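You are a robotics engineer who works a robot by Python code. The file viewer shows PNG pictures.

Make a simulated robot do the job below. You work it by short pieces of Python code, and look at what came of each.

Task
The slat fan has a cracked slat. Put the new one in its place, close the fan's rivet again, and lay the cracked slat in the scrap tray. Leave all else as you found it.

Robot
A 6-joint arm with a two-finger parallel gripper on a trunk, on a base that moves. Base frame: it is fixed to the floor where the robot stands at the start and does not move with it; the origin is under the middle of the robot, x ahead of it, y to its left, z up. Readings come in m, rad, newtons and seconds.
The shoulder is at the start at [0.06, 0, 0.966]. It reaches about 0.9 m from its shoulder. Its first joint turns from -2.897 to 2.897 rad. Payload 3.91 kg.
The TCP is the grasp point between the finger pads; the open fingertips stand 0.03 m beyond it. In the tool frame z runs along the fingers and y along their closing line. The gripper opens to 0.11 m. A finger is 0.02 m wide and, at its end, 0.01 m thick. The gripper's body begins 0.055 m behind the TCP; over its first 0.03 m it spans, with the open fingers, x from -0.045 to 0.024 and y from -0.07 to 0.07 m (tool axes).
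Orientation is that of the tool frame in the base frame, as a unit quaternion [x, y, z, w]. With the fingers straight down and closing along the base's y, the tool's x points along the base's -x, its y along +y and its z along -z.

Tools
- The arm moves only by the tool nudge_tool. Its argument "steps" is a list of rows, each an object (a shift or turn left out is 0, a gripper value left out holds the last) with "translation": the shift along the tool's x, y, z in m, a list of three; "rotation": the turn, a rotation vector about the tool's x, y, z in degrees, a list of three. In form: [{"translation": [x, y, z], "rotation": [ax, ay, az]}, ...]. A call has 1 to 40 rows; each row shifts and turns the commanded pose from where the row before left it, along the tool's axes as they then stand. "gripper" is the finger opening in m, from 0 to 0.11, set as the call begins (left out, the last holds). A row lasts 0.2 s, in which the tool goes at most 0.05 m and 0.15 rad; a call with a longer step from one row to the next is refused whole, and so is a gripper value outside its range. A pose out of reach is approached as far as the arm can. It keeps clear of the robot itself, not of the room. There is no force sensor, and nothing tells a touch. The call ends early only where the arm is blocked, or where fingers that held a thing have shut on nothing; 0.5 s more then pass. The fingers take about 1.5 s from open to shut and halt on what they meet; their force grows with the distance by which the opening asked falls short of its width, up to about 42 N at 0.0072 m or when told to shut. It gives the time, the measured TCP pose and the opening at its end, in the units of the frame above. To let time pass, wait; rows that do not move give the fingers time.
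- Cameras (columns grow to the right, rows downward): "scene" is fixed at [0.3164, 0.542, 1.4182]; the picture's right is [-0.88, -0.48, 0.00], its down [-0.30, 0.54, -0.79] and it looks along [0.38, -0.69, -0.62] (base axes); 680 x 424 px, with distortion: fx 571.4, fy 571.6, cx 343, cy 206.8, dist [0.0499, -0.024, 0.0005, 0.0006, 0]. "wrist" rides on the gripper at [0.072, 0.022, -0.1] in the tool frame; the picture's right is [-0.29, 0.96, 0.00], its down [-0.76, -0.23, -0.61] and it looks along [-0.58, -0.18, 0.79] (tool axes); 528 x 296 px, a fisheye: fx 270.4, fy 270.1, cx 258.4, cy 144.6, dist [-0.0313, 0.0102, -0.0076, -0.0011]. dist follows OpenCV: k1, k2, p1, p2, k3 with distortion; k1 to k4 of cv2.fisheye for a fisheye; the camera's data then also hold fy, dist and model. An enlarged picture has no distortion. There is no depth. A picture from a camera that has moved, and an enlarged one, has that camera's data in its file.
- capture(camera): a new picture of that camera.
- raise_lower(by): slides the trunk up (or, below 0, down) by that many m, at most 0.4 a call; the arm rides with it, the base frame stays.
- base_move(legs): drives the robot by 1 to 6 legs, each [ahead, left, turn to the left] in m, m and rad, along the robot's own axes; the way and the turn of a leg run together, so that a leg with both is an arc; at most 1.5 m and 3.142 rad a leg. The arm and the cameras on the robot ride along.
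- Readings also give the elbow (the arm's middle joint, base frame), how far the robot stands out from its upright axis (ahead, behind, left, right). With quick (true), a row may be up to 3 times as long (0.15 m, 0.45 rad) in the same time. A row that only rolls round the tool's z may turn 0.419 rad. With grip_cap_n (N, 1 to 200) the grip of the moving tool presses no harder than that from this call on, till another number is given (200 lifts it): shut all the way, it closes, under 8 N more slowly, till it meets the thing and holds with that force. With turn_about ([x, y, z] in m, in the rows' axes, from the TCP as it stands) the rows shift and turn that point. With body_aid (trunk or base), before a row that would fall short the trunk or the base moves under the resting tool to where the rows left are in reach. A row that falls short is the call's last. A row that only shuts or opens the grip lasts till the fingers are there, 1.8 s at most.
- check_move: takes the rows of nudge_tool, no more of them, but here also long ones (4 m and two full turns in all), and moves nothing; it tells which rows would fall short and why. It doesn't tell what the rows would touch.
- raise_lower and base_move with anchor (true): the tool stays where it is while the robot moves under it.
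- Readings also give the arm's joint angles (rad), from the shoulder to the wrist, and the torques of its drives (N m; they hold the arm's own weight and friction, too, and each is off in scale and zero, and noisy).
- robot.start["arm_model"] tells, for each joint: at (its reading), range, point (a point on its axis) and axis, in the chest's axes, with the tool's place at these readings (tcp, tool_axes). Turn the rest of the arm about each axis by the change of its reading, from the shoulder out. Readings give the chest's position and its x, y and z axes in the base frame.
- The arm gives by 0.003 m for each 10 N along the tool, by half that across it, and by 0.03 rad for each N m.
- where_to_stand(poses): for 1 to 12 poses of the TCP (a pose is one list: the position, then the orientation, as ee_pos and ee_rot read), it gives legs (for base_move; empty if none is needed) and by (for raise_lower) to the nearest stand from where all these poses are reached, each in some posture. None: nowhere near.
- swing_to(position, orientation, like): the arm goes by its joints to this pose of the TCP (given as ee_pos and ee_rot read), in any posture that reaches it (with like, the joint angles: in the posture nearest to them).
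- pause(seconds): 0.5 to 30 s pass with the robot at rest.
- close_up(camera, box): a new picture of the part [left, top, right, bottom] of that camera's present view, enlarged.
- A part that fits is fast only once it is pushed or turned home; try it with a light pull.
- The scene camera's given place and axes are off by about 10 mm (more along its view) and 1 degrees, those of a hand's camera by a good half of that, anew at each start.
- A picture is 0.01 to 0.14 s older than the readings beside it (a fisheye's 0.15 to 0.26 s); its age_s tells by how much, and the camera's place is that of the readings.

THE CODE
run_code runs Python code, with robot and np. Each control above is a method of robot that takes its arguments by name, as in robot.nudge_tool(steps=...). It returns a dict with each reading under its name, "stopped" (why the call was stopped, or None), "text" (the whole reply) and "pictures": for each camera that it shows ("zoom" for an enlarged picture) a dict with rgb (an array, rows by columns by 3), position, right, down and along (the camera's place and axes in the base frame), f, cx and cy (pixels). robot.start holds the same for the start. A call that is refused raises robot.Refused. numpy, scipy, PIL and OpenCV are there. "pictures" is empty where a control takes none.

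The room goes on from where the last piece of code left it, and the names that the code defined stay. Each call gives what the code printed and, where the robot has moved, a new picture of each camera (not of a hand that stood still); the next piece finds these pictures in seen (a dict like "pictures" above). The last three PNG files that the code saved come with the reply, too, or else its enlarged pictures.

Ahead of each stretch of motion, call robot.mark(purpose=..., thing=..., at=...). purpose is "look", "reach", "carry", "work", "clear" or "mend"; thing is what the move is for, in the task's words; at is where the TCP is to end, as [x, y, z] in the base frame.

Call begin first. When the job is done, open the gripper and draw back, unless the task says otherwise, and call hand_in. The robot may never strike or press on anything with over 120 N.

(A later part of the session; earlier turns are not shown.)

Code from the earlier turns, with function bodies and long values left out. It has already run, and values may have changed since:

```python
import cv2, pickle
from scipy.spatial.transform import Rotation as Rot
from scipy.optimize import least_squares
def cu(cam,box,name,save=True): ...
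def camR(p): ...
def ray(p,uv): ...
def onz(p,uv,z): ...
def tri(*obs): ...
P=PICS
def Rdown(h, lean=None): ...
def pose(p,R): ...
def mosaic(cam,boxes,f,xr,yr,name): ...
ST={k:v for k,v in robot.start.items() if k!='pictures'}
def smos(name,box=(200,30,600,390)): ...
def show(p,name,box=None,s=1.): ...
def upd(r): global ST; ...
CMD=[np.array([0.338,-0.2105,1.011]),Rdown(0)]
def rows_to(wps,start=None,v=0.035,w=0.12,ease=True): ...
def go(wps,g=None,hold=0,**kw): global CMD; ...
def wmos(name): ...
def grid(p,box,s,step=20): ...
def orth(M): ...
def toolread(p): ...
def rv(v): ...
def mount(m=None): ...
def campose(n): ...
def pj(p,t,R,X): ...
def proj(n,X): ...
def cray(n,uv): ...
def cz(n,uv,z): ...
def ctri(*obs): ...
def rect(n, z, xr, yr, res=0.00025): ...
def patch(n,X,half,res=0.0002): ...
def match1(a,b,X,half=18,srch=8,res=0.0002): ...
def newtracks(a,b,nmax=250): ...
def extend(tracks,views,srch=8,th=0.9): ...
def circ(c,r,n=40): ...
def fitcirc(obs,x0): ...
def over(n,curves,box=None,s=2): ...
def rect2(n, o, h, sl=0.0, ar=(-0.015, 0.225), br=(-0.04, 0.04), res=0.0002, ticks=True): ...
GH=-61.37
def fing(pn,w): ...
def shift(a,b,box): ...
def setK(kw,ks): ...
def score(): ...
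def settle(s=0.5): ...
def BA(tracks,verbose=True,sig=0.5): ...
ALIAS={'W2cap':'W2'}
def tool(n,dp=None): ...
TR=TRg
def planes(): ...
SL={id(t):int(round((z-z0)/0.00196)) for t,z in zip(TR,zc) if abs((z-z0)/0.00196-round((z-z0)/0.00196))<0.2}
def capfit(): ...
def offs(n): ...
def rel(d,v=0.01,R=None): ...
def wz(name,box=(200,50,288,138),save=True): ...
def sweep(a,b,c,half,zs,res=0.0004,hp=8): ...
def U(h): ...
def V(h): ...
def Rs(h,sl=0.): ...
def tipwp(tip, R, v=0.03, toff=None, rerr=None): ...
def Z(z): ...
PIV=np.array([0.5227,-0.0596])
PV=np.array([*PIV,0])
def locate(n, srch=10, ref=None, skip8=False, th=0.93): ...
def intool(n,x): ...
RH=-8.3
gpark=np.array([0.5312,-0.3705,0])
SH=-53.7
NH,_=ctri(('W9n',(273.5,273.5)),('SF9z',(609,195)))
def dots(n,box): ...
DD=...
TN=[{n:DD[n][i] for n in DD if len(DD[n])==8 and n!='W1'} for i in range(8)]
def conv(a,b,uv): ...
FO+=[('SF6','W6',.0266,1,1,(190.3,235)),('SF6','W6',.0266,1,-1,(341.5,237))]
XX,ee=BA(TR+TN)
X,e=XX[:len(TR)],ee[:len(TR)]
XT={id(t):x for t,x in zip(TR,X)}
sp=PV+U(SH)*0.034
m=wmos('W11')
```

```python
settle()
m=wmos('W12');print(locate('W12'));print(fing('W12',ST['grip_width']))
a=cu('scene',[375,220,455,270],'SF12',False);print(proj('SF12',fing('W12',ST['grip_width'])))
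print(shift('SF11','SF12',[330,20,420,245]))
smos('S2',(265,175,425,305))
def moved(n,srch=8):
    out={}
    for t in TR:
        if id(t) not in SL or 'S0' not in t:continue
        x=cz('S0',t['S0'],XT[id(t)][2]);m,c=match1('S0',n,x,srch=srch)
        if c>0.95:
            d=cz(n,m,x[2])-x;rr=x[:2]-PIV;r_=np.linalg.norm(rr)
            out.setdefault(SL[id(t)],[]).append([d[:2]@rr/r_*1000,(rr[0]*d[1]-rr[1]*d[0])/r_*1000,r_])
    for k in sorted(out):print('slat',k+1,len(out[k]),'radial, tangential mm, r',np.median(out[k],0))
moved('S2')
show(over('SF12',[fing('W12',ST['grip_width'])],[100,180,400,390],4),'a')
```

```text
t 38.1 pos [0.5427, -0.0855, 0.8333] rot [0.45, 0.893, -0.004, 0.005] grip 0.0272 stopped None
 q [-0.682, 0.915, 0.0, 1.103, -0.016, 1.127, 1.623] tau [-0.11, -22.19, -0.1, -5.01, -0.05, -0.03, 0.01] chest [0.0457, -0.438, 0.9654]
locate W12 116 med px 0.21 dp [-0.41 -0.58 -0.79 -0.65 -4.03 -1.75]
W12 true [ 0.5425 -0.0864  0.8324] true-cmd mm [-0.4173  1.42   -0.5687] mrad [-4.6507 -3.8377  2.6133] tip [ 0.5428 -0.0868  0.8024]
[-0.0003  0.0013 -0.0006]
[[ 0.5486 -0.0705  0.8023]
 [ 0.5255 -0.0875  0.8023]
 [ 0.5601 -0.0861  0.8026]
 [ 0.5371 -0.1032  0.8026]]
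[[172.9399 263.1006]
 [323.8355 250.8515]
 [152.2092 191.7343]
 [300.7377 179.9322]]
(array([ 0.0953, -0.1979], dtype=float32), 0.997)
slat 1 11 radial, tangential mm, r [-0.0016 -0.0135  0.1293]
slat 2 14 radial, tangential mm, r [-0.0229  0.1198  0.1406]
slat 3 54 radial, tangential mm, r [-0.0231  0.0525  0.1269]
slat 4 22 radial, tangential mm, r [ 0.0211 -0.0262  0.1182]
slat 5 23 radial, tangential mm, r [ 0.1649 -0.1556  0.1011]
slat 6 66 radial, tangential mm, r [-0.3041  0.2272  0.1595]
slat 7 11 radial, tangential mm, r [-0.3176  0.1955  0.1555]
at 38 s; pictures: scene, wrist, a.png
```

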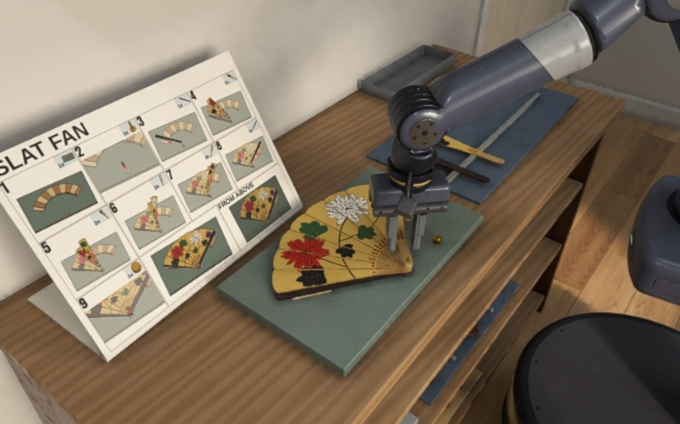

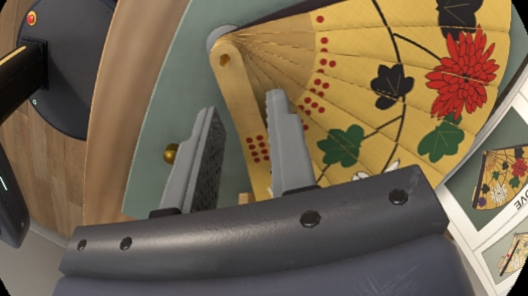

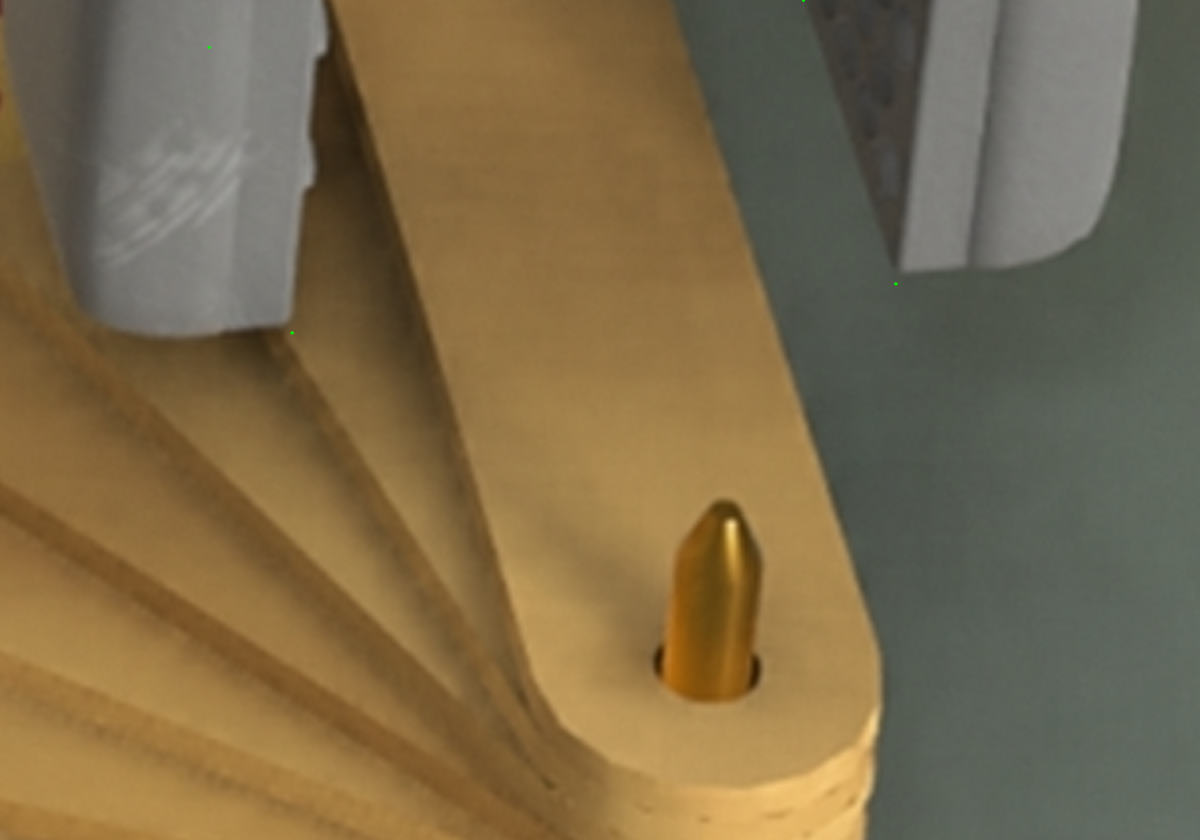

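```python
XT0=dict(XT)
def refresh(n,srch=8):
    for k in range(8):
        A=[];b=[]
        ts=[t for t in TR if SL.get(id(t))==k]
        for t in ts:
            if 'S0' not in t:continue
            x=cz('S0',t['S0'],XT0[id(t)][2]);m,c=match1('S0',n,x,srch=srch)
            if c>0.95:
                d=cz(n,m,x[2])-x;rr=x[:2]-PIV;A+=[[1,0,-rr[1]],[0,1,rr[0]]];b+=list(d[:2])
        if len(b)<6:continue
        A=np.array(A);b=np.array(b)
        s=least_squares(lambda q:np.r_[(A@q-b)/2e-5,q[2]/0.005],np.zeros(3),x_scale=1e-3,loss='soft_l1').x
        print('slat',k+1,len(b)//2,'shift mm',s[:2]*1000,'turn deg',np.degrees(s[2]).round(2))
        for t in ts:
            x=XT0[id(t)];rr=x[:2]-PIV;XT[id(t)]=x+[s[0]-s[2]*rr[1],s[1]+s[2]*rr[0],0]
refresh('S2')
print(locate('W12',skip8=True));print(fing('W12',ST['grip_width']));print(proj('SF12',fing('W12',ST['grip_width'])))
d12=dots('W12',[1140,705,1250,825]);o=proj('S1',np.array([*PIV,0.8022])+U(SH)*0.061)[0].astype(int)
def sortdots(n,d,o,h,z):
    q=np.array([cz(n,uv,z) for uv in d])-o;a_=q@U(h);b_=q@V(h);k=[i for i in range(len(d)) if abs(b_[i])<0.006]
    k.sort(key=lambda i:(b_[i]>0,a_[i]));return [d[i] for i in k]
d12=sortdots('W12',d12,PV,SH,0.8022);dS=sortdots('S1',dots('S1',[o[0]-50,o[1]-50,o[0]+50,o[1]+50]),PV,SH,0.8022)
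D8=np.array([ctri(('W12',a),('S1',b))[0] for a,b in zip(d12,dS)]);print(np.c_[(D8-PV)@U(SH),(D8-PV)@V(SH),D8[:,2]]*1000)
print(np.array([intool('W12',x) for x in D8])*1000)
```

```text
slat 1 11 shift mm [ 0.1044 -0.1362] turn deg 0.06
slat 2 14 shift mm [ 0.1194 -0.3134] turn deg 0.18
slat 3 54 shift mm [ 0.096  -0.4936] turn deg 0.25
slat 4 22 shift mm [ 0.0347 -0.7117] turn deg 0.31
slat 5 23 shift mm [-0.0166 -0.8622] turn deg 0.38
slat 6 66 shift mm [-0.8884 -1.0439] turn deg 0.57
slat 7 11 shift mm [-1.2129 -1.0615] turn deg 0.65
locate W12 115 med px 0.33 dp [-0.42 -0.95 -0.16  1.28 -0.54  1.88]
W12 true [ 0.5425 -0.0868  0.8331] true-cmd mm [-0.4201  1.0531  0.0641] mrad [-2.7131 -0.3521  6.2409] tip [ 0.5427 -0.0871  0.8031]
[-0.0004  0.001   0.0001]
[[ 0.5484 -0.0708  0.8029]
 [ 0.5254 -0.0879  0.8029]
 [ 0.56   -0.0864  0.8032]
 [ 0.537  -0.1035  0.8032]]
[[174.6461 259.9471]
 [325.4753 247.1398]
 [153.4856 188.9154]
 [301.945  176.5675]]
[[ 53.0253  -3.4125 802.25  ]
 [ 58.5621  -3.4477 802.092 ]
 [ 64.1351  -3.4597 802.1212]
 [ 69.7035  -3.5132 801.9287]
 [ 53.1488   2.9315 802.1069]
 [ 58.7109   2.8628 801.9325]
 [ 64.2105   2.9241 802.0897]
 [ 69.7947   2.8128 801.9188]]
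[[-18.9556  -3.3491  31.0924]
 [-24.4893  -3.4131  31.3302]
 [-30.062   -3.4543  31.3812]
 [-35.6267  -3.5367  31.654 ]
 [-19.1104   2.9943  31.2293]
 [-24.669    2.8968  31.4839]
 [-30.1705   2.929   31.4059]
 [-35.751    2.7887  31.6573]]
at 38 s; pictures: none, as the robot has not moved
```

```python
for k in (0,2,3,4,5,6):
    o=[]
    for t in TR:
        if SL.get(id(t))==k and 'S0' in t:
            x=cz('S0',t['S0'],XT0[id(t)][2]);m,c=match1('S0','S2',x,srch=8)
            if c>0.95:o.append([np.linalg.norm(x[:2]-PIV)*1000,*(m-np.array(t['S0']))])
    o=np.array(sorted(o));print(k+1,np.round(o[::max(1,len(o)//7)],2).tolist())
print(shift('SF3b','SF12',[10,130,130,400]),shift('SF5','SF12',[0,230,110,420]),shift('SF5','S0',[0,230,110,420]),shift('SF7','SF12',[0,230,110,420]))
show(np.hstack([rect(n,0.80,(0.50,0.60),(-0.12,-0.01),0.0002) for n in('S0','SF5','S2')]),'a')
```

```text
1 [[51.2, -386.8, -862.82], [52.55, -386.81, -862.81], [53.68, -386.8, -862.82], [54.78, -386.81, -862.83], [128.48, -386.75, -862.5], [129.26, -386.82, -862.51], [163.98, -386.85, -862.48], [164.4, -386.77, -862.52], [165.11, -386.79, -862.53], [169.06, -386.79, -862.04], [173.25, -386.9, -862.6]]
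3 [[52.1, -386.74, -863.48], [59.19, -386.77, -863.3], [94.92, -386.71, -862.62], [114.72, -386.84, -862.5], [128.63, -386.92, -862.32], [148.11, -386.74, -862.08], [170.37, -386.97, -861.88], [185.15, -386.8, -861.78]]
4 [[52.21, -386.67, -863.71], [53.67, -386.68, -863.64], [58.17, -386.71, -863.64], [94.48, -386.8, -862.88], [142.93, -386.63, -862.27], [153.19, -386.83, -862.12], [165.59, -386.79, -862.03], [196.5, -386.77, -861.58]]
5 [[52.46, -386.62, -863.93], [53.13, -386.65, -863.93], [58.54, -386.61, -863.85], [64.1, -386.64, -863.69], [101.22, -386.79, -862.98], [142.63, -386.81, -862.34], [158.2, -386.88, -862.05], [175.94, -386.81, -861.74]]
6 [[52.89, -386.79, -864.02], [89.44, -386.62, -863.42], [141.99, -386.81, -862.06], [153.14, -386.82, -861.76], [161.09, -386.81, -861.59], [169.53, -386.78, -861.33], [179.68, -387.0, -861.12], [199.89, -386.9, -860.71]]
7 [[129.09, -386.82, -862.38], [136.03, -386.78, -862.14], [142.08, -386.83, -862.08], [149.05, -386.81, -861.85], [153.4, -386.77, -861.78], [155.47, -386.91, -861.71], [169.76, -386.85, -861.25], [171.76, -386.88, -861.22], [175.67, -386.93, -861.18], [178.1, -386.84, -861.0], [203.29, -386.85, -860.51]]
(array([-5.323 , 58.3767], dtype=float32), 0.094) (array([ 0.1017, -2.0457], dtype=float32), 0.967) (array([-0.4119, -0.8815], dtype=float32), 0.889) (array([ 0.0477, -2.0227], dtype=float32), 0.957)
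at 38 s; pictures: a.png
```

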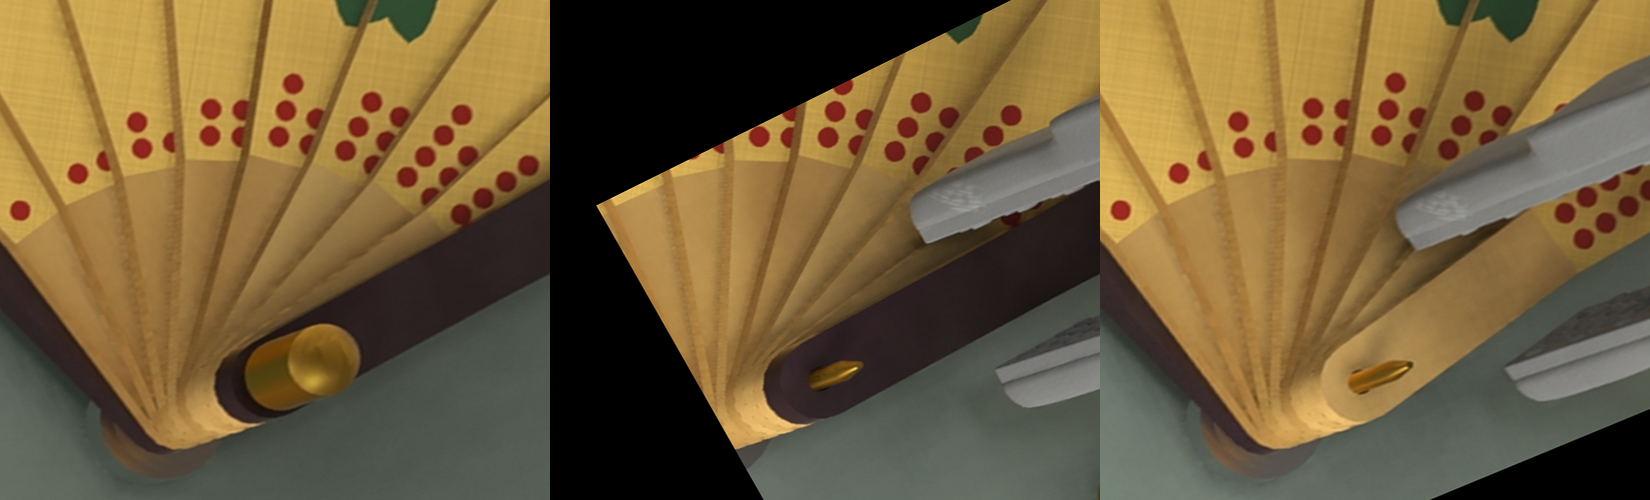

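```python
def refresh(n,srch=8):
    fits={}
    for k in range(8):
        A=[];b=[]
        ts=[t for t in TR if SL.get(id(t))==k]
        for t in ts:
            if 'S0' not in t:continue
            x=cz('S0',t['S0'],XT0[id(t)][2]);m,c=match1('S0',n,x,srch=srch)
            if c>0.95:
                u0=proj(n,x)[0];rr=x[:2]-PIV;r_=np.linalg.norm(rr)
                Jz=(proj(n,x+[0,0,1e-4])[0]-u0)/1e-4;Jt=(proj(n,x+1e-4*np.array([-rr[1],rr[0],0]))[0]-u0)/1e-4
                A+=list(np.c_[Jz,Jz*r_,Jt]);b+=list(m-u0)
        if len(b)<8:continue
        A=np.array(A);b=np.array(b)
        s=least_squares(lambda q:(A@q-b)/0.1,np.zeros(3),x_scale=1e-3,loss='soft_l1').x
        print('slat',k+1,len(b)//2,'dz at pivot mm',round(s[0]*1000,2),'dslope',round(s[1],4),'turn deg',np.degrees(s[2]).round(2))
        for t in ts:
            x=XT0[id(t)];rr=x[:2]-PIV;XT[id(t)]=x+[-s[2]*rr[1],s[2]*rr[0],s[0]+s[1]*np.linalg.norm(rr)]
refresh('S1');refresh('S2')
print(locate('W12',skip8=True));print(fing('W12',ST['grip_width']));print(proj('SF12',fing('W12',ST['grip_width'])))
D8=np.array([ctri(('W12',a),('S1',b))[0] for a,b in zip(d12,dS)]);print(np.c_[(D8-PV)@U(SH),(D8-PV)@V(SH),D8[:,2]]*1000)
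for k in (5,6,7):print(k+1,np.array([[np.linalg.norm(XT[id(t)][:2]-PIV),XT[id(t)][2]] for t in TR if SL.get(id(t))==k and np.linalg.norm(XT[id(t)][:2]-PIV)<0.08]).round(4).tolist())
```

```text
slat 1 4 dz at pivot mm 0.16 dslope -0.0017 turn deg -0.08
slat 2 5 dz at pivot mm 0.39 dslope -0.0104 turn deg -0.45
slat 3 16 dz at pivot mm 0.66 dslope -0.004 turn deg 0.07
slat 4 10 dz at pivot mm 0.78 dslope -0.0054 turn deg 0.04
slat 5 15 dz at pivot mm 0.95 dslope -0.0074 turn deg 0.0
slat 6 52 dz at pivot mm 1.11 dslope -0.009 turn deg 0.0
slat 7 26 dz at pivot mm 1.22 dslope -0.0098 turn deg 0.0
slat 8 9 dz at pivot mm 1.32 dslope -0.0105 turn deg -0.0
slat 1 11 dz at pivot mm 0.17 dslope -0.0017 turn deg -0.03
slat 2 14 dz at pivot mm 0.34 dslope -0.0033 turn deg -0.0
slat 3 54 dz at pivot mm 0.51 dslope -0.0042 turn deg 0.01
slat 4 22 dz at pivot mm 0.72 dslope -0.0054 turn deg 0.01
slat 5 23 dz at pivot mm 0.86 dslope -0.0063 turn deg 0.01
slat 6 66 dz at pivot mm 1.07 dslope -0.0087 turn deg 0.01
slat 7 11 dz at pivot mm 1.22 dslope -0.0097 turn deg 0.0
locate W12 115 med px 0.14 dp [-0.23 -0.54 -0.22 -2.2   0.68 -1.51]
W12 true [ 0.5427 -0.0863  0.833 ] true-cmd mm [-0.2343  1.4695  0.0026] mrad [-6.1829  0.8808  2.8554] tip [ 0.5429 -0.0868  0.803 ]
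[-0.0003  0.0013  0.    ]
[[ 0.5486 -0.0705  0.8028]
 [ 0.5255 -0.0875  0.8029]
 [ 0.5602 -0.0861  0.8031]
 [ 0.5371 -0.1032  0.8032]]
[[172.9469 260.9989]
 [323.9505 248.1957]
 [152.1661 189.7626]
 [300.7953 177.4093]]
[[ 52.4233  -3.1358 802.8115]
 [ 57.9084  -3.1695 802.699 ]
 [ 63.4216  -3.1781 802.7792]
 [ 68.928   -3.2283 802.6385]
 [ 52.492    3.2085 802.7355]
 [ 58.0032   3.1394 802.6029]
 [ 63.4357   3.2044 802.8161]
 [ 68.954    3.0958 802.6985]]
6 [[0.0629, 0.7986], [0.0574, 0.7986], [0.0535, 0.7985], [0.08, 0.7985], [0.0777, 0.7986], [0.0635, 0.7986], [0.0638, 0.7986], [0.0576, 0.7986], [0.0581, 0.7986], [0.0528, 0.7985]]
7 [[0.068, 0.8006], [0.0626, 0.8006], [0.0517, 0.8006], [0.0589, 0.8007], [0.0551, 0.8006], [0.0558, 0.8013], [0.0635, 0.8006], [0.0578, 0.8006], [0.0525, 0.8006], [0.058, 0.8007], [0.0525, 0.8008]]
8 [[0.0555, 0.8027], [0.0663, 0.8028], [0.0546, 0.8029], [0.0503, 0.8034], [0.0609, 0.8027]]
at 38 s; pictures: none, as the robot has not moved
```

```python
r=go([rel([-0.0001,-0.0002,-0.0023],0.0012)],hold=1)
r=go([],g=0.0,hold=2,grip_cap_n=22)
SCMD=(CMD[0].copy(),CMD[1])
m=wmos('W13');print(locate('W13',skip8=True))
wz('W13z',(200,35,250,85),False);a=cu('scene',[375,220,455,270],'SF13')
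if 0.013<ST['grip_width']<0.0175:
    robot.mark(purpose='work',thing="lift the cracked slat off the rivet post",at=list(sp+Z(0.85)))
    r=go([rel([0,0,0.009],0.003),rel([0,0,0.019],0.005)],hold=2)
    wz('W14z',(200,35,250,85),False);a=cu('scene',[355,160,465,285],'SF14')
    show(np.hstack([P['W13z']['rgb'],P['W14z']['rgb']]),'a')
```

```text
t 38.9 pos [0.5418, -0.0867, 0.8307] rot [0.45, 0.893, -0.005, 0.005] grip 0.0272 stopped None
 q [-0.682, 0.916, 0.0, 1.11, -0.016, 1.121, 1.623] tau [0.17, -22.53, -0.16, -4.88, -0.04, -0.07, -0.03] chest [0.0457, -0.4381, 0.9654]
 err mm [-1.0156  1.3112  0.0022] deg [-0.2165  0.1558  0.2669]
t 40.1 pos [0.5421, -0.0862, 0.8308] rot [0.45, 0.893, -0.004, 0.007] grip 0.0155 stopped None
 q [-0.682, 0.915, 0.0, 1.11, -0.016, 1.115, 1.625] tau [0.49, -22.62, -0.08, -4.5, -0.23, 0.1, -0.03] chest [0.0457, -0.4379, 0.9654]
 err mm [-0.7156  1.8112  0.1022] deg [-0.2179 -0.1005  0.2682]
locate W13 119 med px 0.21 dp [ 0.7   0.49  0.23 -3.26  1.2   1.18]
W13 true [ 0.5421 -0.0865  0.8309] true-cmd mm [-0.6755  1.4802  0.216 ] mrad [-6.7808 -0.4951  2.331 ] tip [ 0.5424 -0.087   0.8009]
[-0.0007  0.0013  0.0002]
t 41.6 pos [0.542, -0.0878, 0.849] rot [0.45, 0.893, -0.004, 0.007] grip 0.0155 stopped None
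 q [-0.682, 0.888, 0.0, 1.098, -0.017, 1.157, 1.625] tau [0.13, -21.85, -0.13, -5.39, -0.04, 0.03, -0.01] chest [0.0457, -0.4381, 0.9654]
 err mm [-0.8156  0.2112 -0.6978] deg [-0.2179 -0.1005  0.2682]
at 42 s; pictures: scene, wrist, SF13.png, SF14.png, a.png
```

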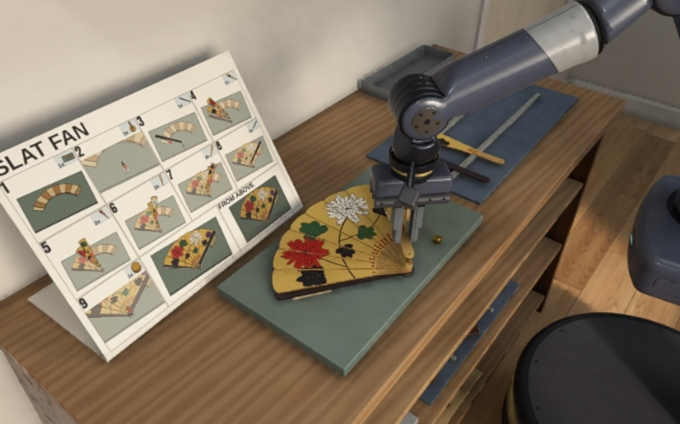

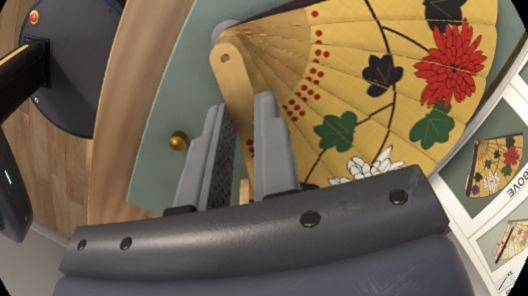

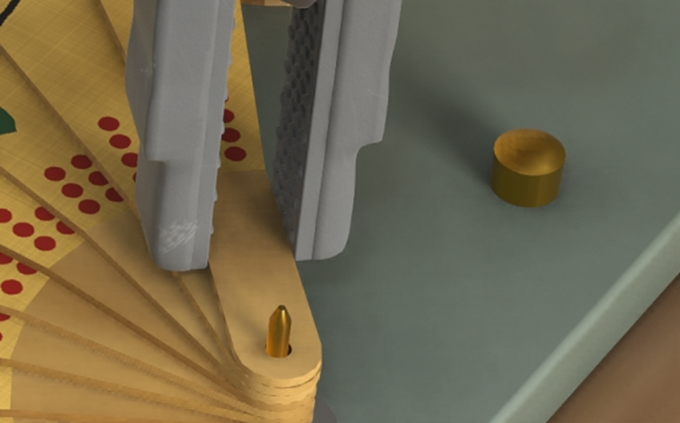

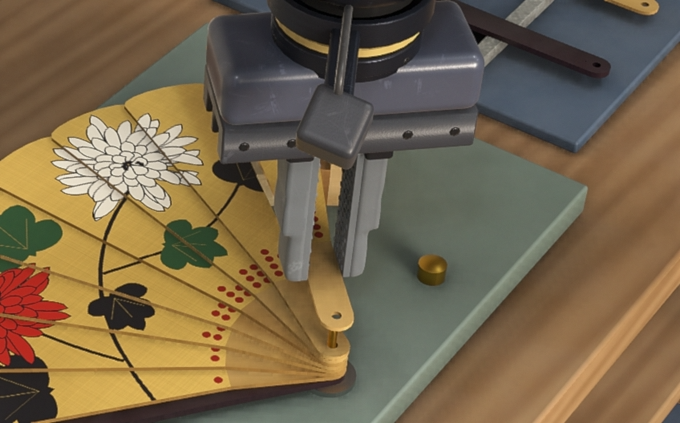

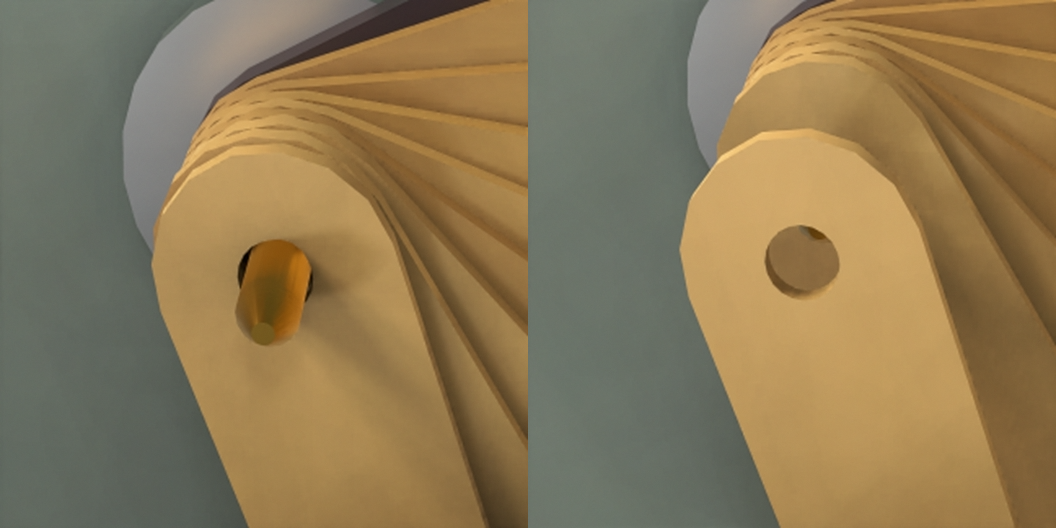

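```python
m=wmos('W14');print(locate('W14',skip8=True));ALIAS['W14z']='W14';ALIAS['W13z']='W13'
a=cu('scene',[380,222,444,262],'SF14z')
a=wz('W14g',(205,70,285,150))
T=P['tray'];
for nm,top,bot in [('near +y',(251,325),(247,385)),('far +y',(68,258),(66,316)),('near -y',(589,110),(583,165))]:
    b=cz('tray',bot,0.766);o,d=cray('tray',top);s_=((b-o)[:2]@d[:2])/(d[:2]@d[:2]);print(nm,b,o+s_*d)
```

```text
locate W14 134 med px 0.12 dp [-0.01  0.65  0.18 -3.21 -1.72 -0.09]
W14 true [ 0.542  -0.0865  0.8494] true-cmd mm [-0.8402  1.5527 -0.286 ] mrad [-5.655  -2.3786  2.4636] tip [ 0.5423 -0.0869  0.8194]
[-0.0008  0.0014 -0.0003]
near +y [ 0.7812 -0.5709  0.766 ] [ 0.7814 -0.5708  0.7937]
far +y [ 0.8751 -0.5877  0.766 ] [ 0.8751 -0.5876  0.7933]
near -y [ 0.735  -0.8471  0.766 ] [ 0.7358 -0.8468  0.7933]
at 42 s; pictures: SF14z.png, W14g.png
```

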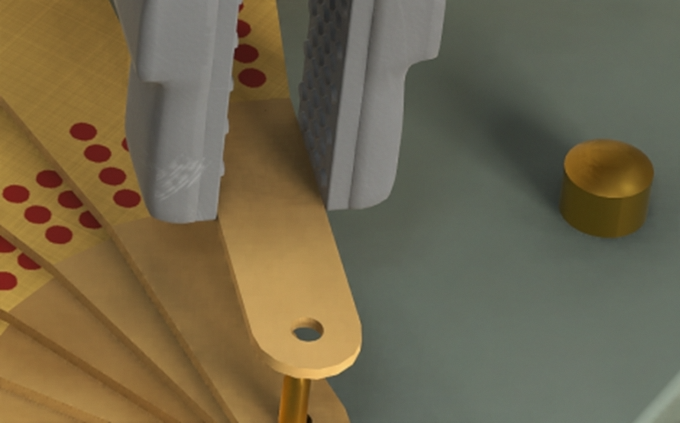

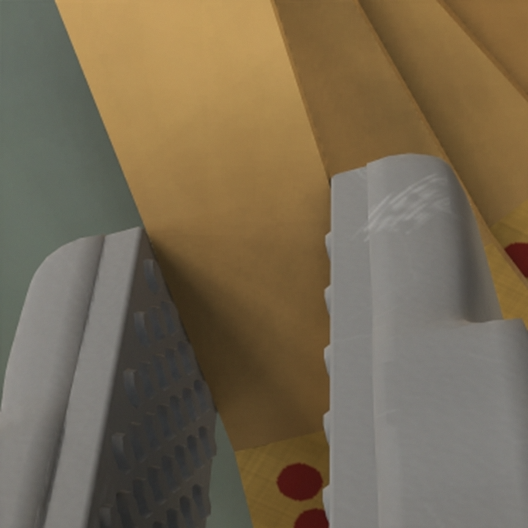

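```python
ALIAS['W14g']='W14'
for a,b in [(('W14z',(274.5,262.5)),('SF14z',(307.5,328.5))),(('W14g',(299,481)),('SF14z',(252,77)))]:
    x,_=ctri(a,b);print(x,_,intool('W14',x)*1000)
x,_=ctri(('W13z',(275.5,277)),('SF13',(280.5,348.5)));print(x,_,intool('W13',x)*1000)
x,_=ctri(('W13z',(263,334)),('Spost',(326.5,187)));print('post',x,_)
```

```text
[ 0.5221 -0.0594  0.8193] [0.15, 0.15] [34.0937  0.1161 29.515 ]
[ 0.5506 -0.1033  0.8221] [0.04, 0.04] [-18.1618  -2.9792  27.6201]
[ 0.5225 -0.0603  0.8013] [0.23, 0.23] [33.3329 -0.1287 29.0174]
post [ 0.5228 -0.0596  0.8121] [0.0, 0.0]
at 42 s; pictures: none, as the robot has not moved
```

```python
TH=-99.5;tg=np.array([0.811,-0.650,0])
def Rtray(l):return Rot.from_rotvec(U(TH)*np.radians(l))*Rs(TH,-0.036)
for l in (12,14,16,18):
    wps=[rel([0.002,-0.01,0.018],0.015),tipwp([0.76,-0.56,0.845],Rot.from_rotvec(U(-93)*np.radians(l))*Rs(-93,-0.03),0.033),tipwp(tg+Z(0.83),Rtray(l),0.022),tipwp(tg+Z(0.808),Rtray(l),0.011)]
    rows,_=rows_to(wps+[tipwp(tg+Z(0.776),Rtray(l))]);txt=robot.check_move(steps=rows)['text'];print(l,len(rows),txt[:150])
    if txt.startswith('every'):break
LEAN=l+2;l=LEAN
wps=[rel([0.002,-0.01,0.018],0.015),tipwp([0.76,-0.56,0.845],Rot.from_rotvec(U(-93)*np.radians(l))*Rs(-93,-0.03),0.033),tipwp(tg+Z(0.83),Rtray(l),0.022),tipwp(tg+Z(0.808),Rtray(l),0.011)]
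robot.mark(purpose='carry',thing="the cracked slat, to the scrap tray",at=list(tipwp(tg+Z(0.777),Rtray(l))[0]))
r=go(wps,hold=2)
m=wmos('W15');show(m,'a',s=0.5);a=cu('scene',[355,35,465,110],'SF15');a=cu('scene',[355,168,455,278],'S15')
```

```text
12 27 every row is in reach
t 48.2 pos [0.8028, -0.648, 0.8375] rot [0.757, 0.642, 0.092, 0.084] grip 0.0155 stopped None
 q [0.312, 1.312, 0.0, 0.319, 0.072, 1.267, 1.408] tau [-0.07, -27.92, -0.03, -6.34, 0.06, -0.24, 0.02] chest [0.047, -0.4382, 0.9658]
 err mm [-1.1684  2.9605  0.91  ] deg [-0.2286 -0.1532 -0.1225]
at 48 s; pictures: scene, wrist, a.png, SF15.png, S15.png
```

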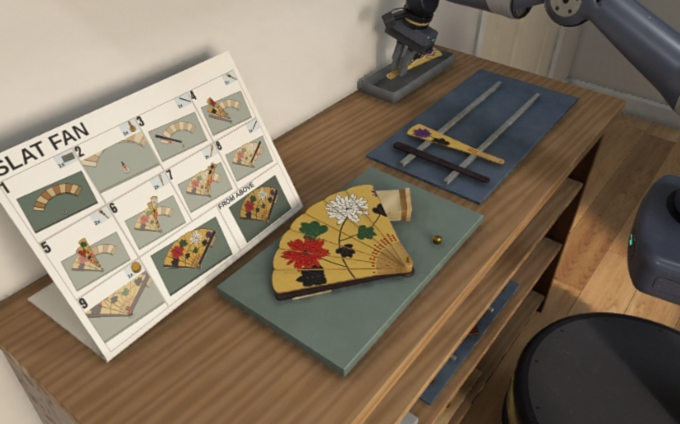

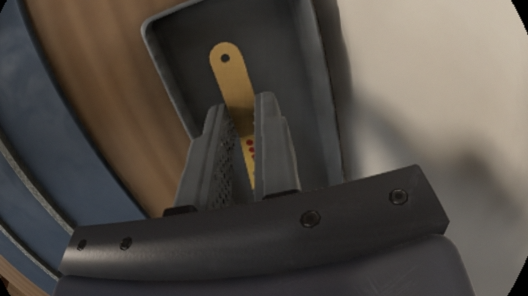

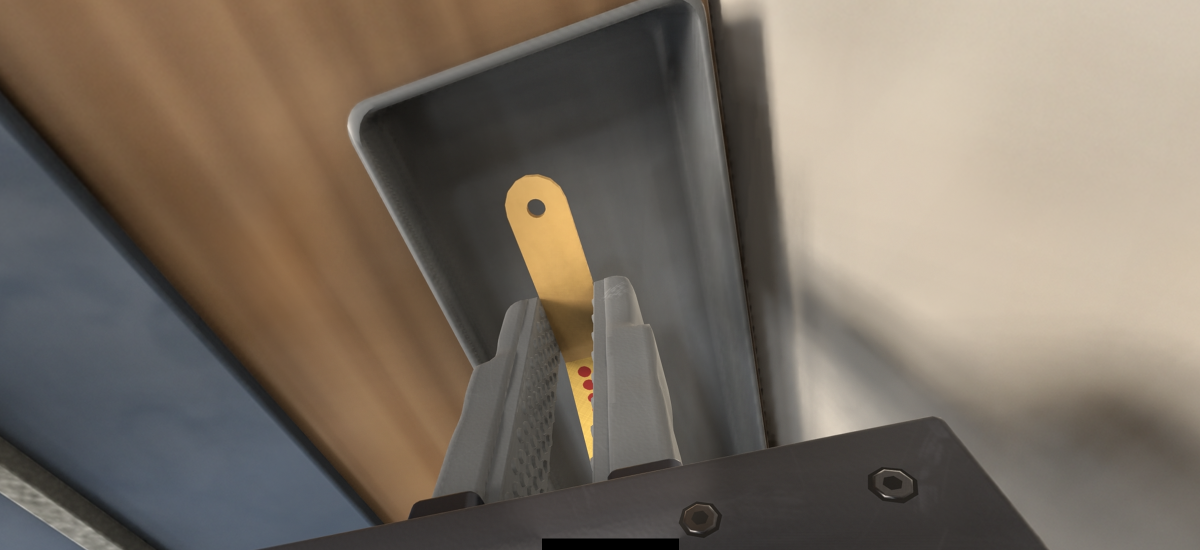

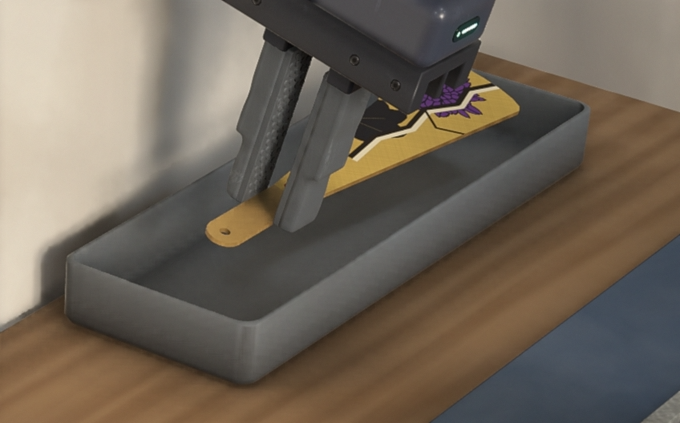

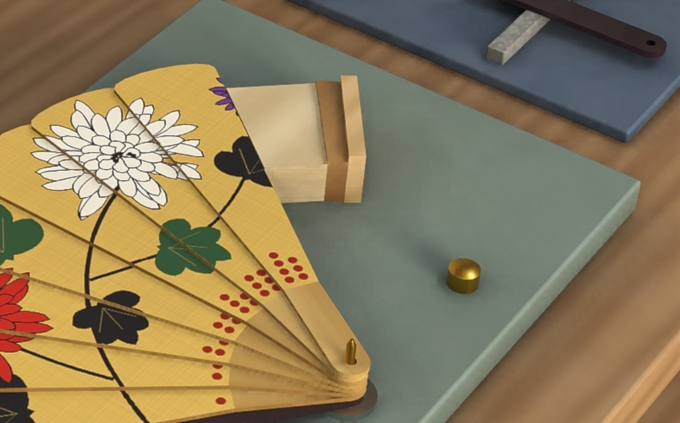

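```python
print('rim',ctri(('W15',(716,226)),('SF15',(251,323))),ctri(('W15',(1400,0)),('SF15',(70,258))))
x,_=ctri(('W15',(1072,416)),('SF15',(225.5,231.5)));print('hole',x,_,intool('W15',x))
t,R=tool('W15')
tipc=[t+R@np.array([0.034-r_,y,0.0295-0.036*r_]) for r_,y in [(0,0),(0.202,0.0255),(0.21,0),(0.202,-0.0255)]]
print(np.array(tipc),proj('SF15',np.array(tipc)))
tc=np.array([0.805,-0.7175,0])
print([(round((q-tc)@U(TH),4),round((q-tc)@V(TH),4)) for q in tipc])
for z in (0.766,0.768,0.770):print(z,cz('tray',(414,108),z))
print(cz('tray',(416,56),0.7935))
smos('S3',(340,160,450,290))
show(np.vstack([rect2('S3',[*PIV,0.8028],SH,0),rect2('S1',[*PIV,0.8028],SH,0),rect2('S3',[*PIV,0.8028],GH,0)]),'b')
```

```text
rim (array([ 0.7866, -0.5788,  0.7894]), [1.64, 1.64]) (array([ 0.879 , -0.5957,  0.7892]), [0.81, 0.81])
hole [ 0.8154 -0.6155  0.8085] [0.22, 0.22] [ 0.0337 -0.0002  0.0307]
[[ 0.8153 -0.6152  0.8098]
 [ 0.8054 -0.8186  0.8171]
 [ 0.7797 -0.8223  0.8108]
 [ 0.7567 -0.8103  0.8045]] [[225.0415 229.1148]
 [432.406   51.2963]
 [485.7687  72.8614]
 [521.3887 105.6328]]
[(np.float64(-0.1026), np.float64(-0.0067)), (np.float64(0.0996), np.float64(0.0171)), (np.float64(0.1076), np.float64(-0.0077)), (np.float64(0.0995), np.float64(-0.0324))]
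0.766 [ 0.829  -0.8666  0.766 ]
0.768 [ 0.8274 -0.8622  0.768 ]
0.77 [ 0.8258 -0.8579  0.77  ]
[ 0.8295 -0.8632  0.7935]
at 48 s; pictures: b.png
```

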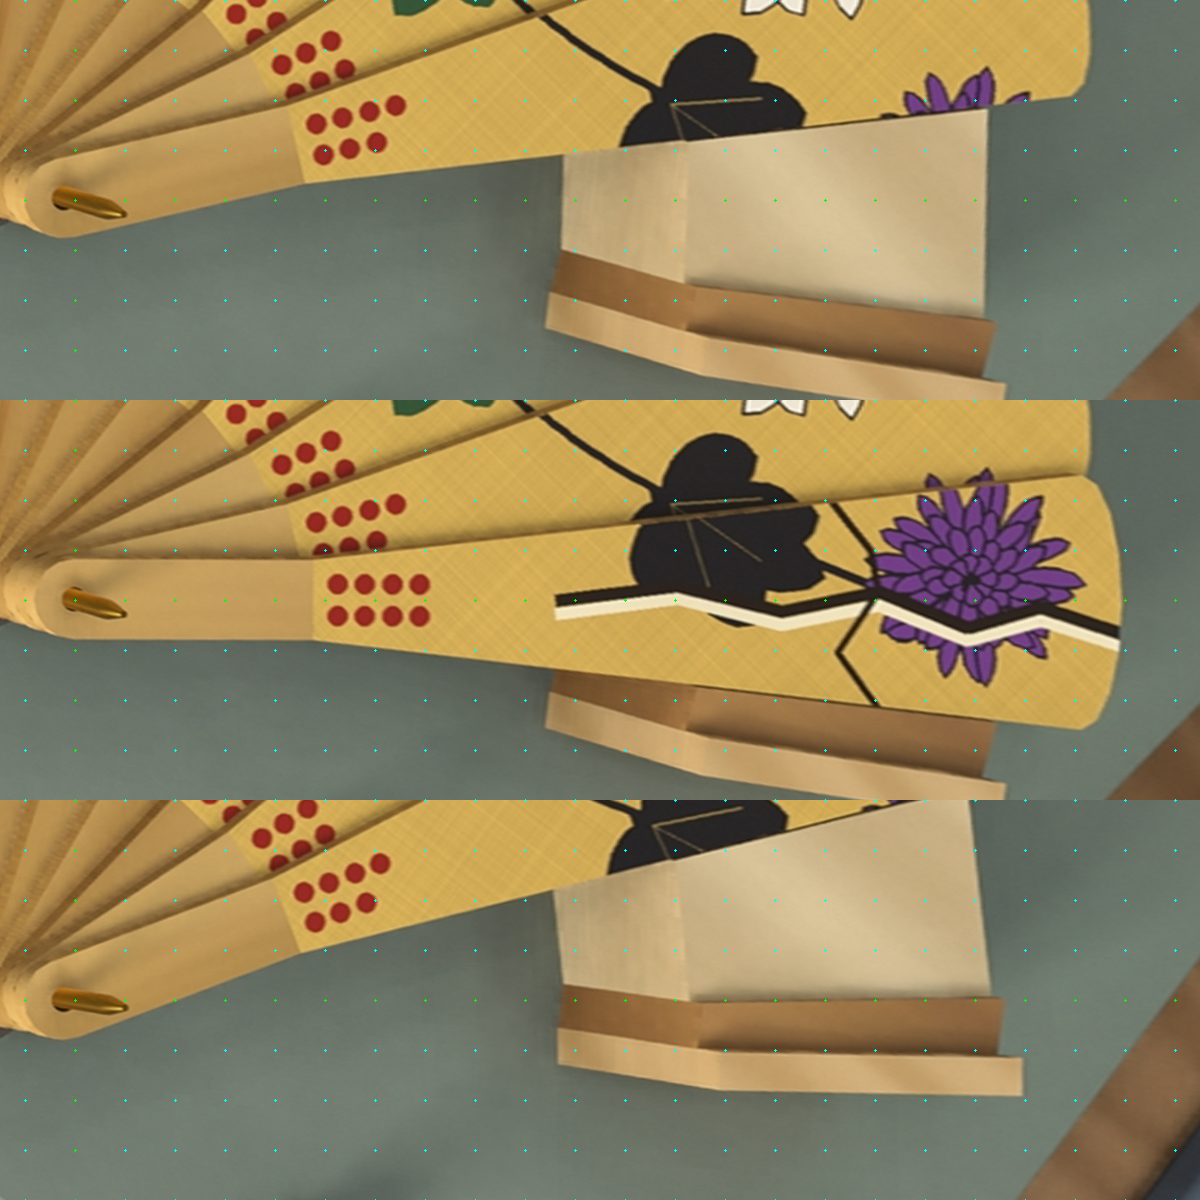

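```python
r=go([rel([0.003,-0.002,-0.024],0.012),rel([0.003,-0.002,-0.0345],0.004)],hold=1)
a=cu('scene',[355,35,465,110],'SF16')
robot.mark(purpose='clear',thing="the cracked slat",at=[0.806,-0.65,0.86])
r=go([],g=0.026,hold=2)
a=cu('scene',[355,35,465,110],'SF17')
```

```text
t 49.7 pos [0.8063, -0.6508, 0.8031] rot [0.757, 0.642, 0.092, 0.084] grip 0.0155 stopped None
 q [0.314, 1.368, 0.0, 0.307, 0.073, 1.225, 1.403] tau [-0.19, -28.11, -0.33, -6.45, 0.05, -0.3, 0.05] chest [0.047, -0.4382, 0.9658]
 err mm [-0.6684  2.1605  1.01  ] deg [-0.2286 -0.1532 -0.1225]
t 50.5 pos [0.8059, -0.6514, 0.8026] rot [0.757, 0.642, 0.092, 0.084] grip 0.0261 stopped None
 q [0.316, 1.372, 0.0, 0.302, 0.073, 1.227, 1.403] tau [-0.18, -28.46, -0.22, -6.01, 0.07, -0.33, 0.02] chest [0.047, -0.4382, 0.9658]
 err mm [-1.0684  1.5605  0.51  ] deg [-0.2286 -0.1532 -0.1225]
at 51 s; pictures: scene, wrist, SF16.png, SF17.png
```

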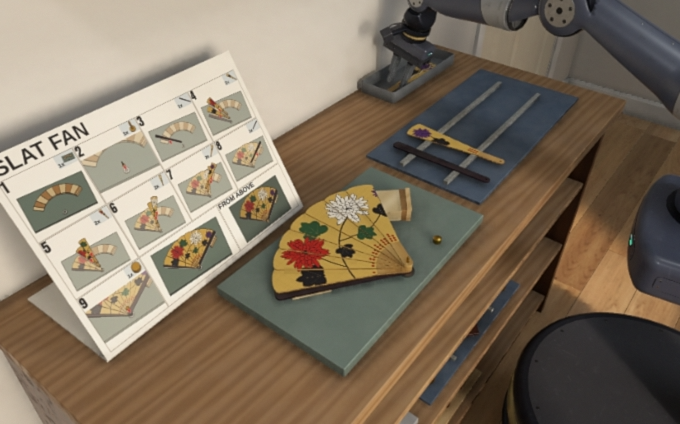

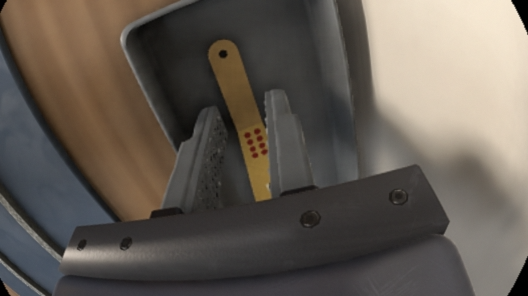

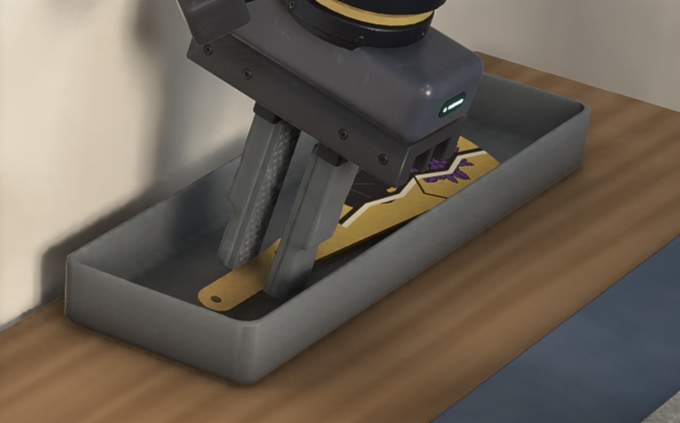

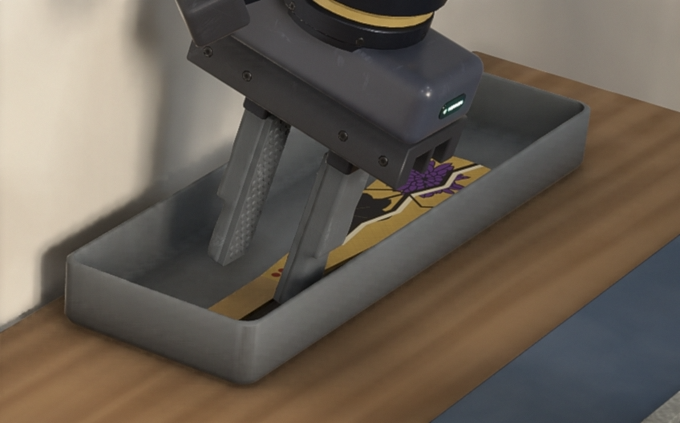

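```python
ng=np.array([0.4864,-0.4420,0])+U(RH)*0.034
robot.mark(purpose='reach',thing="the new slat",at=list(ng+Z(0.806)))
RERR=np.array([0.0,0.0,0.0]);TOFF=np.array([-0.0003,0.0011,0.0003])
r=go([rel([-0.003,0,0.02],0.012),rel([-0.012,0.004,0.05],0.02),tipwp(ng+[0.025,-0.018,0.815],Rs(RH-6),0.035),tipwp(ng+Z(0.798),Rs(RH),0.018),tipwp(ng+Z(0.782),Rs(RH),0.008)],hold=4)
m=wmos('W18');show(m,'a',s=0.5);a=cu('scene',[355,35,465,110],'SF18');b=cu('scene',[455,138,511,173],'SF18z')
```

```text
t 55.6 pos [0.5187, -0.4451, 0.8128] rot [0.072, 0.997, 0.0, 0.0] grip 0.0261 stopped None
 q [0.019, 0.642, 0.0, 1.703, 0.0, 0.794, 0.124] tau [-0.03, -15.66, -0.14, -3.84, -0.03, 0.0, 0.01] chest [0.0468, -0.4376, 0.966]
 err mm [-1.6439  2.9081  1.1   ] deg [0.     0.     0.0389]
at 56 s; pictures: scene, wrist, a.png, SF18.png, SF18z.png
```

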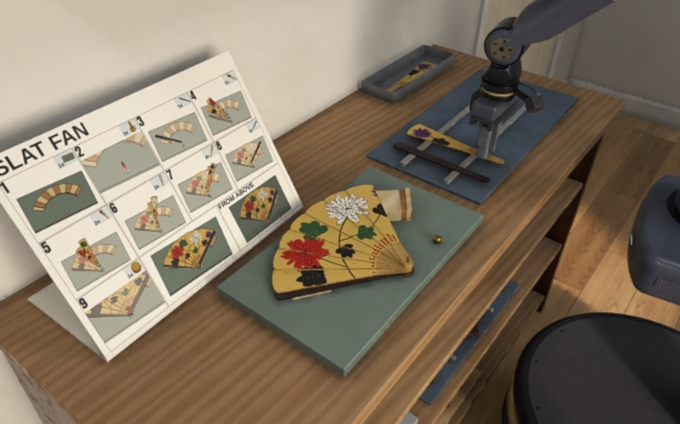

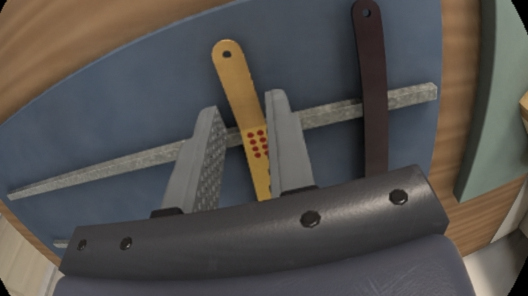

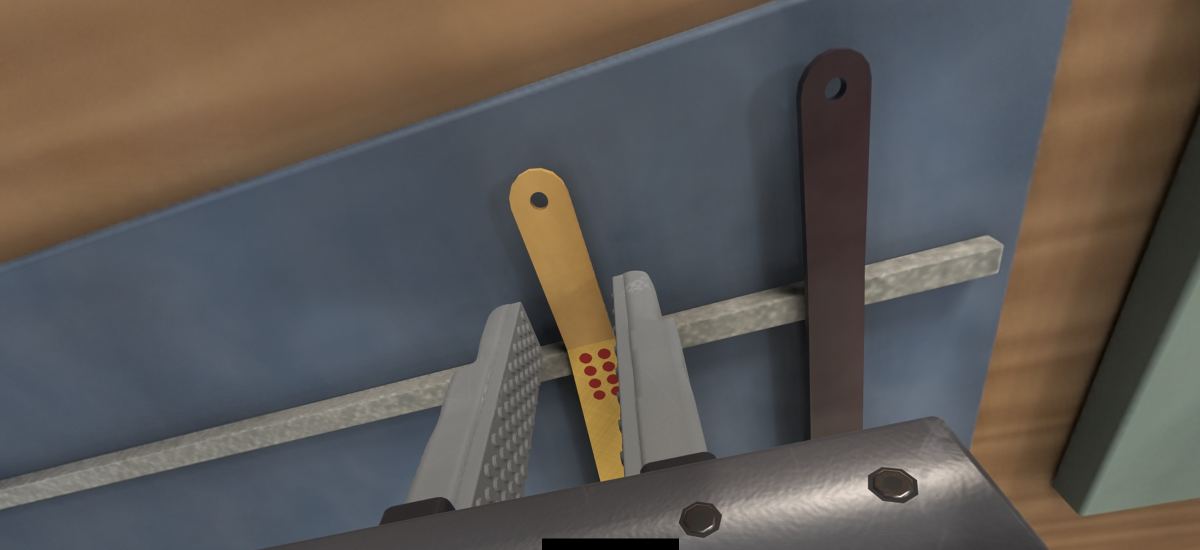

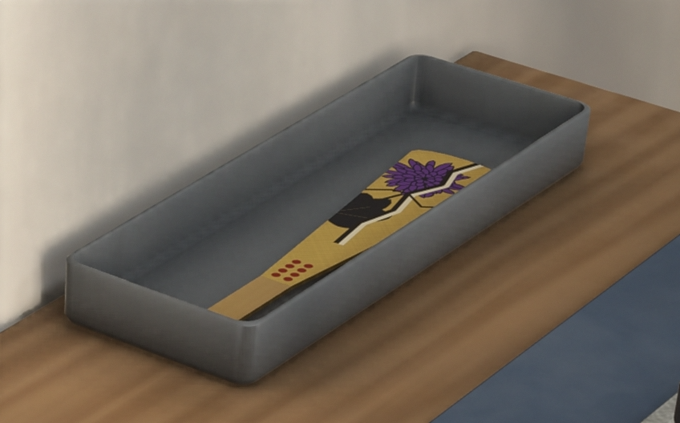

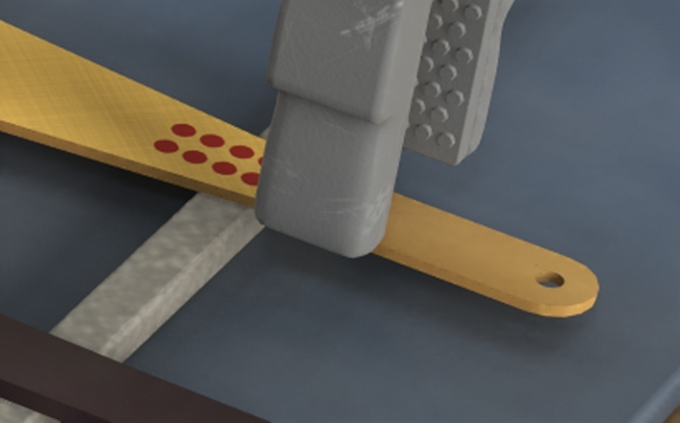

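```python
wz('W18z',(200,30,250,80));ALIAS['W18z']='W18'
d18=dots('W18',[1150,690,1230,810]);print(d18)
print(proj('SF18z',fing('W18',0.0261)))
def holefit(n,uv0,z,r0=0.00225,dark=True):
    # fit the top rim of a hole (strongest bright-to-dark edge going inward) in a level plane
    c=cz(n,uv0,z);g=cv2.GaussianBlur(P[n]['rgb'][...,0].astype(np.float32),(0,0),0.8)
    for it in range(2):
        pts=[]
        for a in np.linspace(0,2*np.pi,36,endpoint=False):
            rs=np.arange(r0-0.0004,r0+0.0005,0.00002);X_=c+np.outer(rs,[np.cos(a),np.sin(a),0]);uv=proj(n,X_).astype(np.float32)
            v=cv2.remap(g,uv[:,:1],uv[:,1:],cv2.INTER_CUBIC).ravel();i=np.argmax(np.abs(np.gradient(v)));pts.append(X_[i,:2])
        pts=np.array(pts);s=least_squares(lambda q:(np.linalg.norm(pts-q[:2],axis=1)-q[2])/3e-5,[*c[:2],r0],x_scale=1e-3,loss='cauchy').x;c=np.array([s[0],s[1],z])
    return tuple(proj(n,c)[0]),s[2]
hu,hr=holefit('W18z',conv('W18','W18z',(1078,400)),0.778);print(hu,hr)
dl=sorted([d for d in d18 if d[0]<1171+(d[1]-716)*0.4+10],key=lambda d:d[1])
for z in (0.776,0.777,0.778,0.779):
    h_=cz('W18z',hu,z);q=np.array([cz('W18',d,z) for d in dl])-h_
    hd=np.degrees(np.arctan2(q[:,1],q[:,0])+np.arcsin(0.00317/np.linalg.norm(q,axis=1)))
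    print(z,h_,np.sqrt(np.sum(q**2,1)-0.00317**2)*1000,hd,'tool',intool('W18',h_)*1000,'scene hole-finger',proj('SF18z',h_)[0]-proj('SF18z',fing('W18',0.0261))[1],'obs',(550-457,279-166))
```

```text
[(np.float64(1208.080200501253), np.float64(707.2055137844611)), (np.float64(1170.9515306122448), np.float64(716.1887755102041)), (np.float64(1216.831550802139), np.float64(732.5909090909091)), (np.float64(1180.3869209809263), np.float64(741.2724795640327)), (np.float64(1222.568), np.float64(757.98)), (np.float64(1189.6224783861671), np.float64(766.2564841498559)), (np.float64(1226.388888888889), np.float64(781.5888888888888)), (np.float64(1198.419452887538), np.float64(789.5258358662614))]
[[386.4646 236.5777]
 [459.61   164.7836]
 [279.8329 196.2257]
 [353.9887 125.5796]]
(np.float64(287.0956099866379), np.float64(275.2904679975645)) 0.0024031381011372253
0.776 [ 0.4864 -0.4408  0.776 ] [53.1576 58.5909 64.2059 69.6424] [-8.384  -8.3744 -8.3902 -8.376 ] tool [33.5695  0.1583 36.8684] scene hole-finger [ 87.7311 120.0777] obs (93, 113)
0.777 [ 0.4861 -0.4406  0.777 ] [52.7649 58.1583 63.7321 69.1287] [-8.3586 -8.3514 -8.3693 -8.3566] tool [33.8502  0.358  35.8677] scene hole-finger [ 89.8962 116.1889] obs (93, 113)
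0.778 [ 0.4859 -0.4404  0.778 ] [52.3722 57.7258 63.2583 68.615 ] [-8.3329 -8.3281 -8.348  -8.337 ] tool [34.1309  0.5577 34.867 ] scene hole-finger [ 92.0647 112.2942] obs (93, 113)
0.779 [ 0.4856 -0.4401  0.779 ] [51.9795 57.2932 62.7846 68.1013] [-8.3068 -8.3044 -8.3264 -8.3171] tool [34.4116  0.7574 33.8664] scene hole-finger [ 94.2364 108.3934] obs (93, 113)
at 56 s; pictures: W18z.png
```

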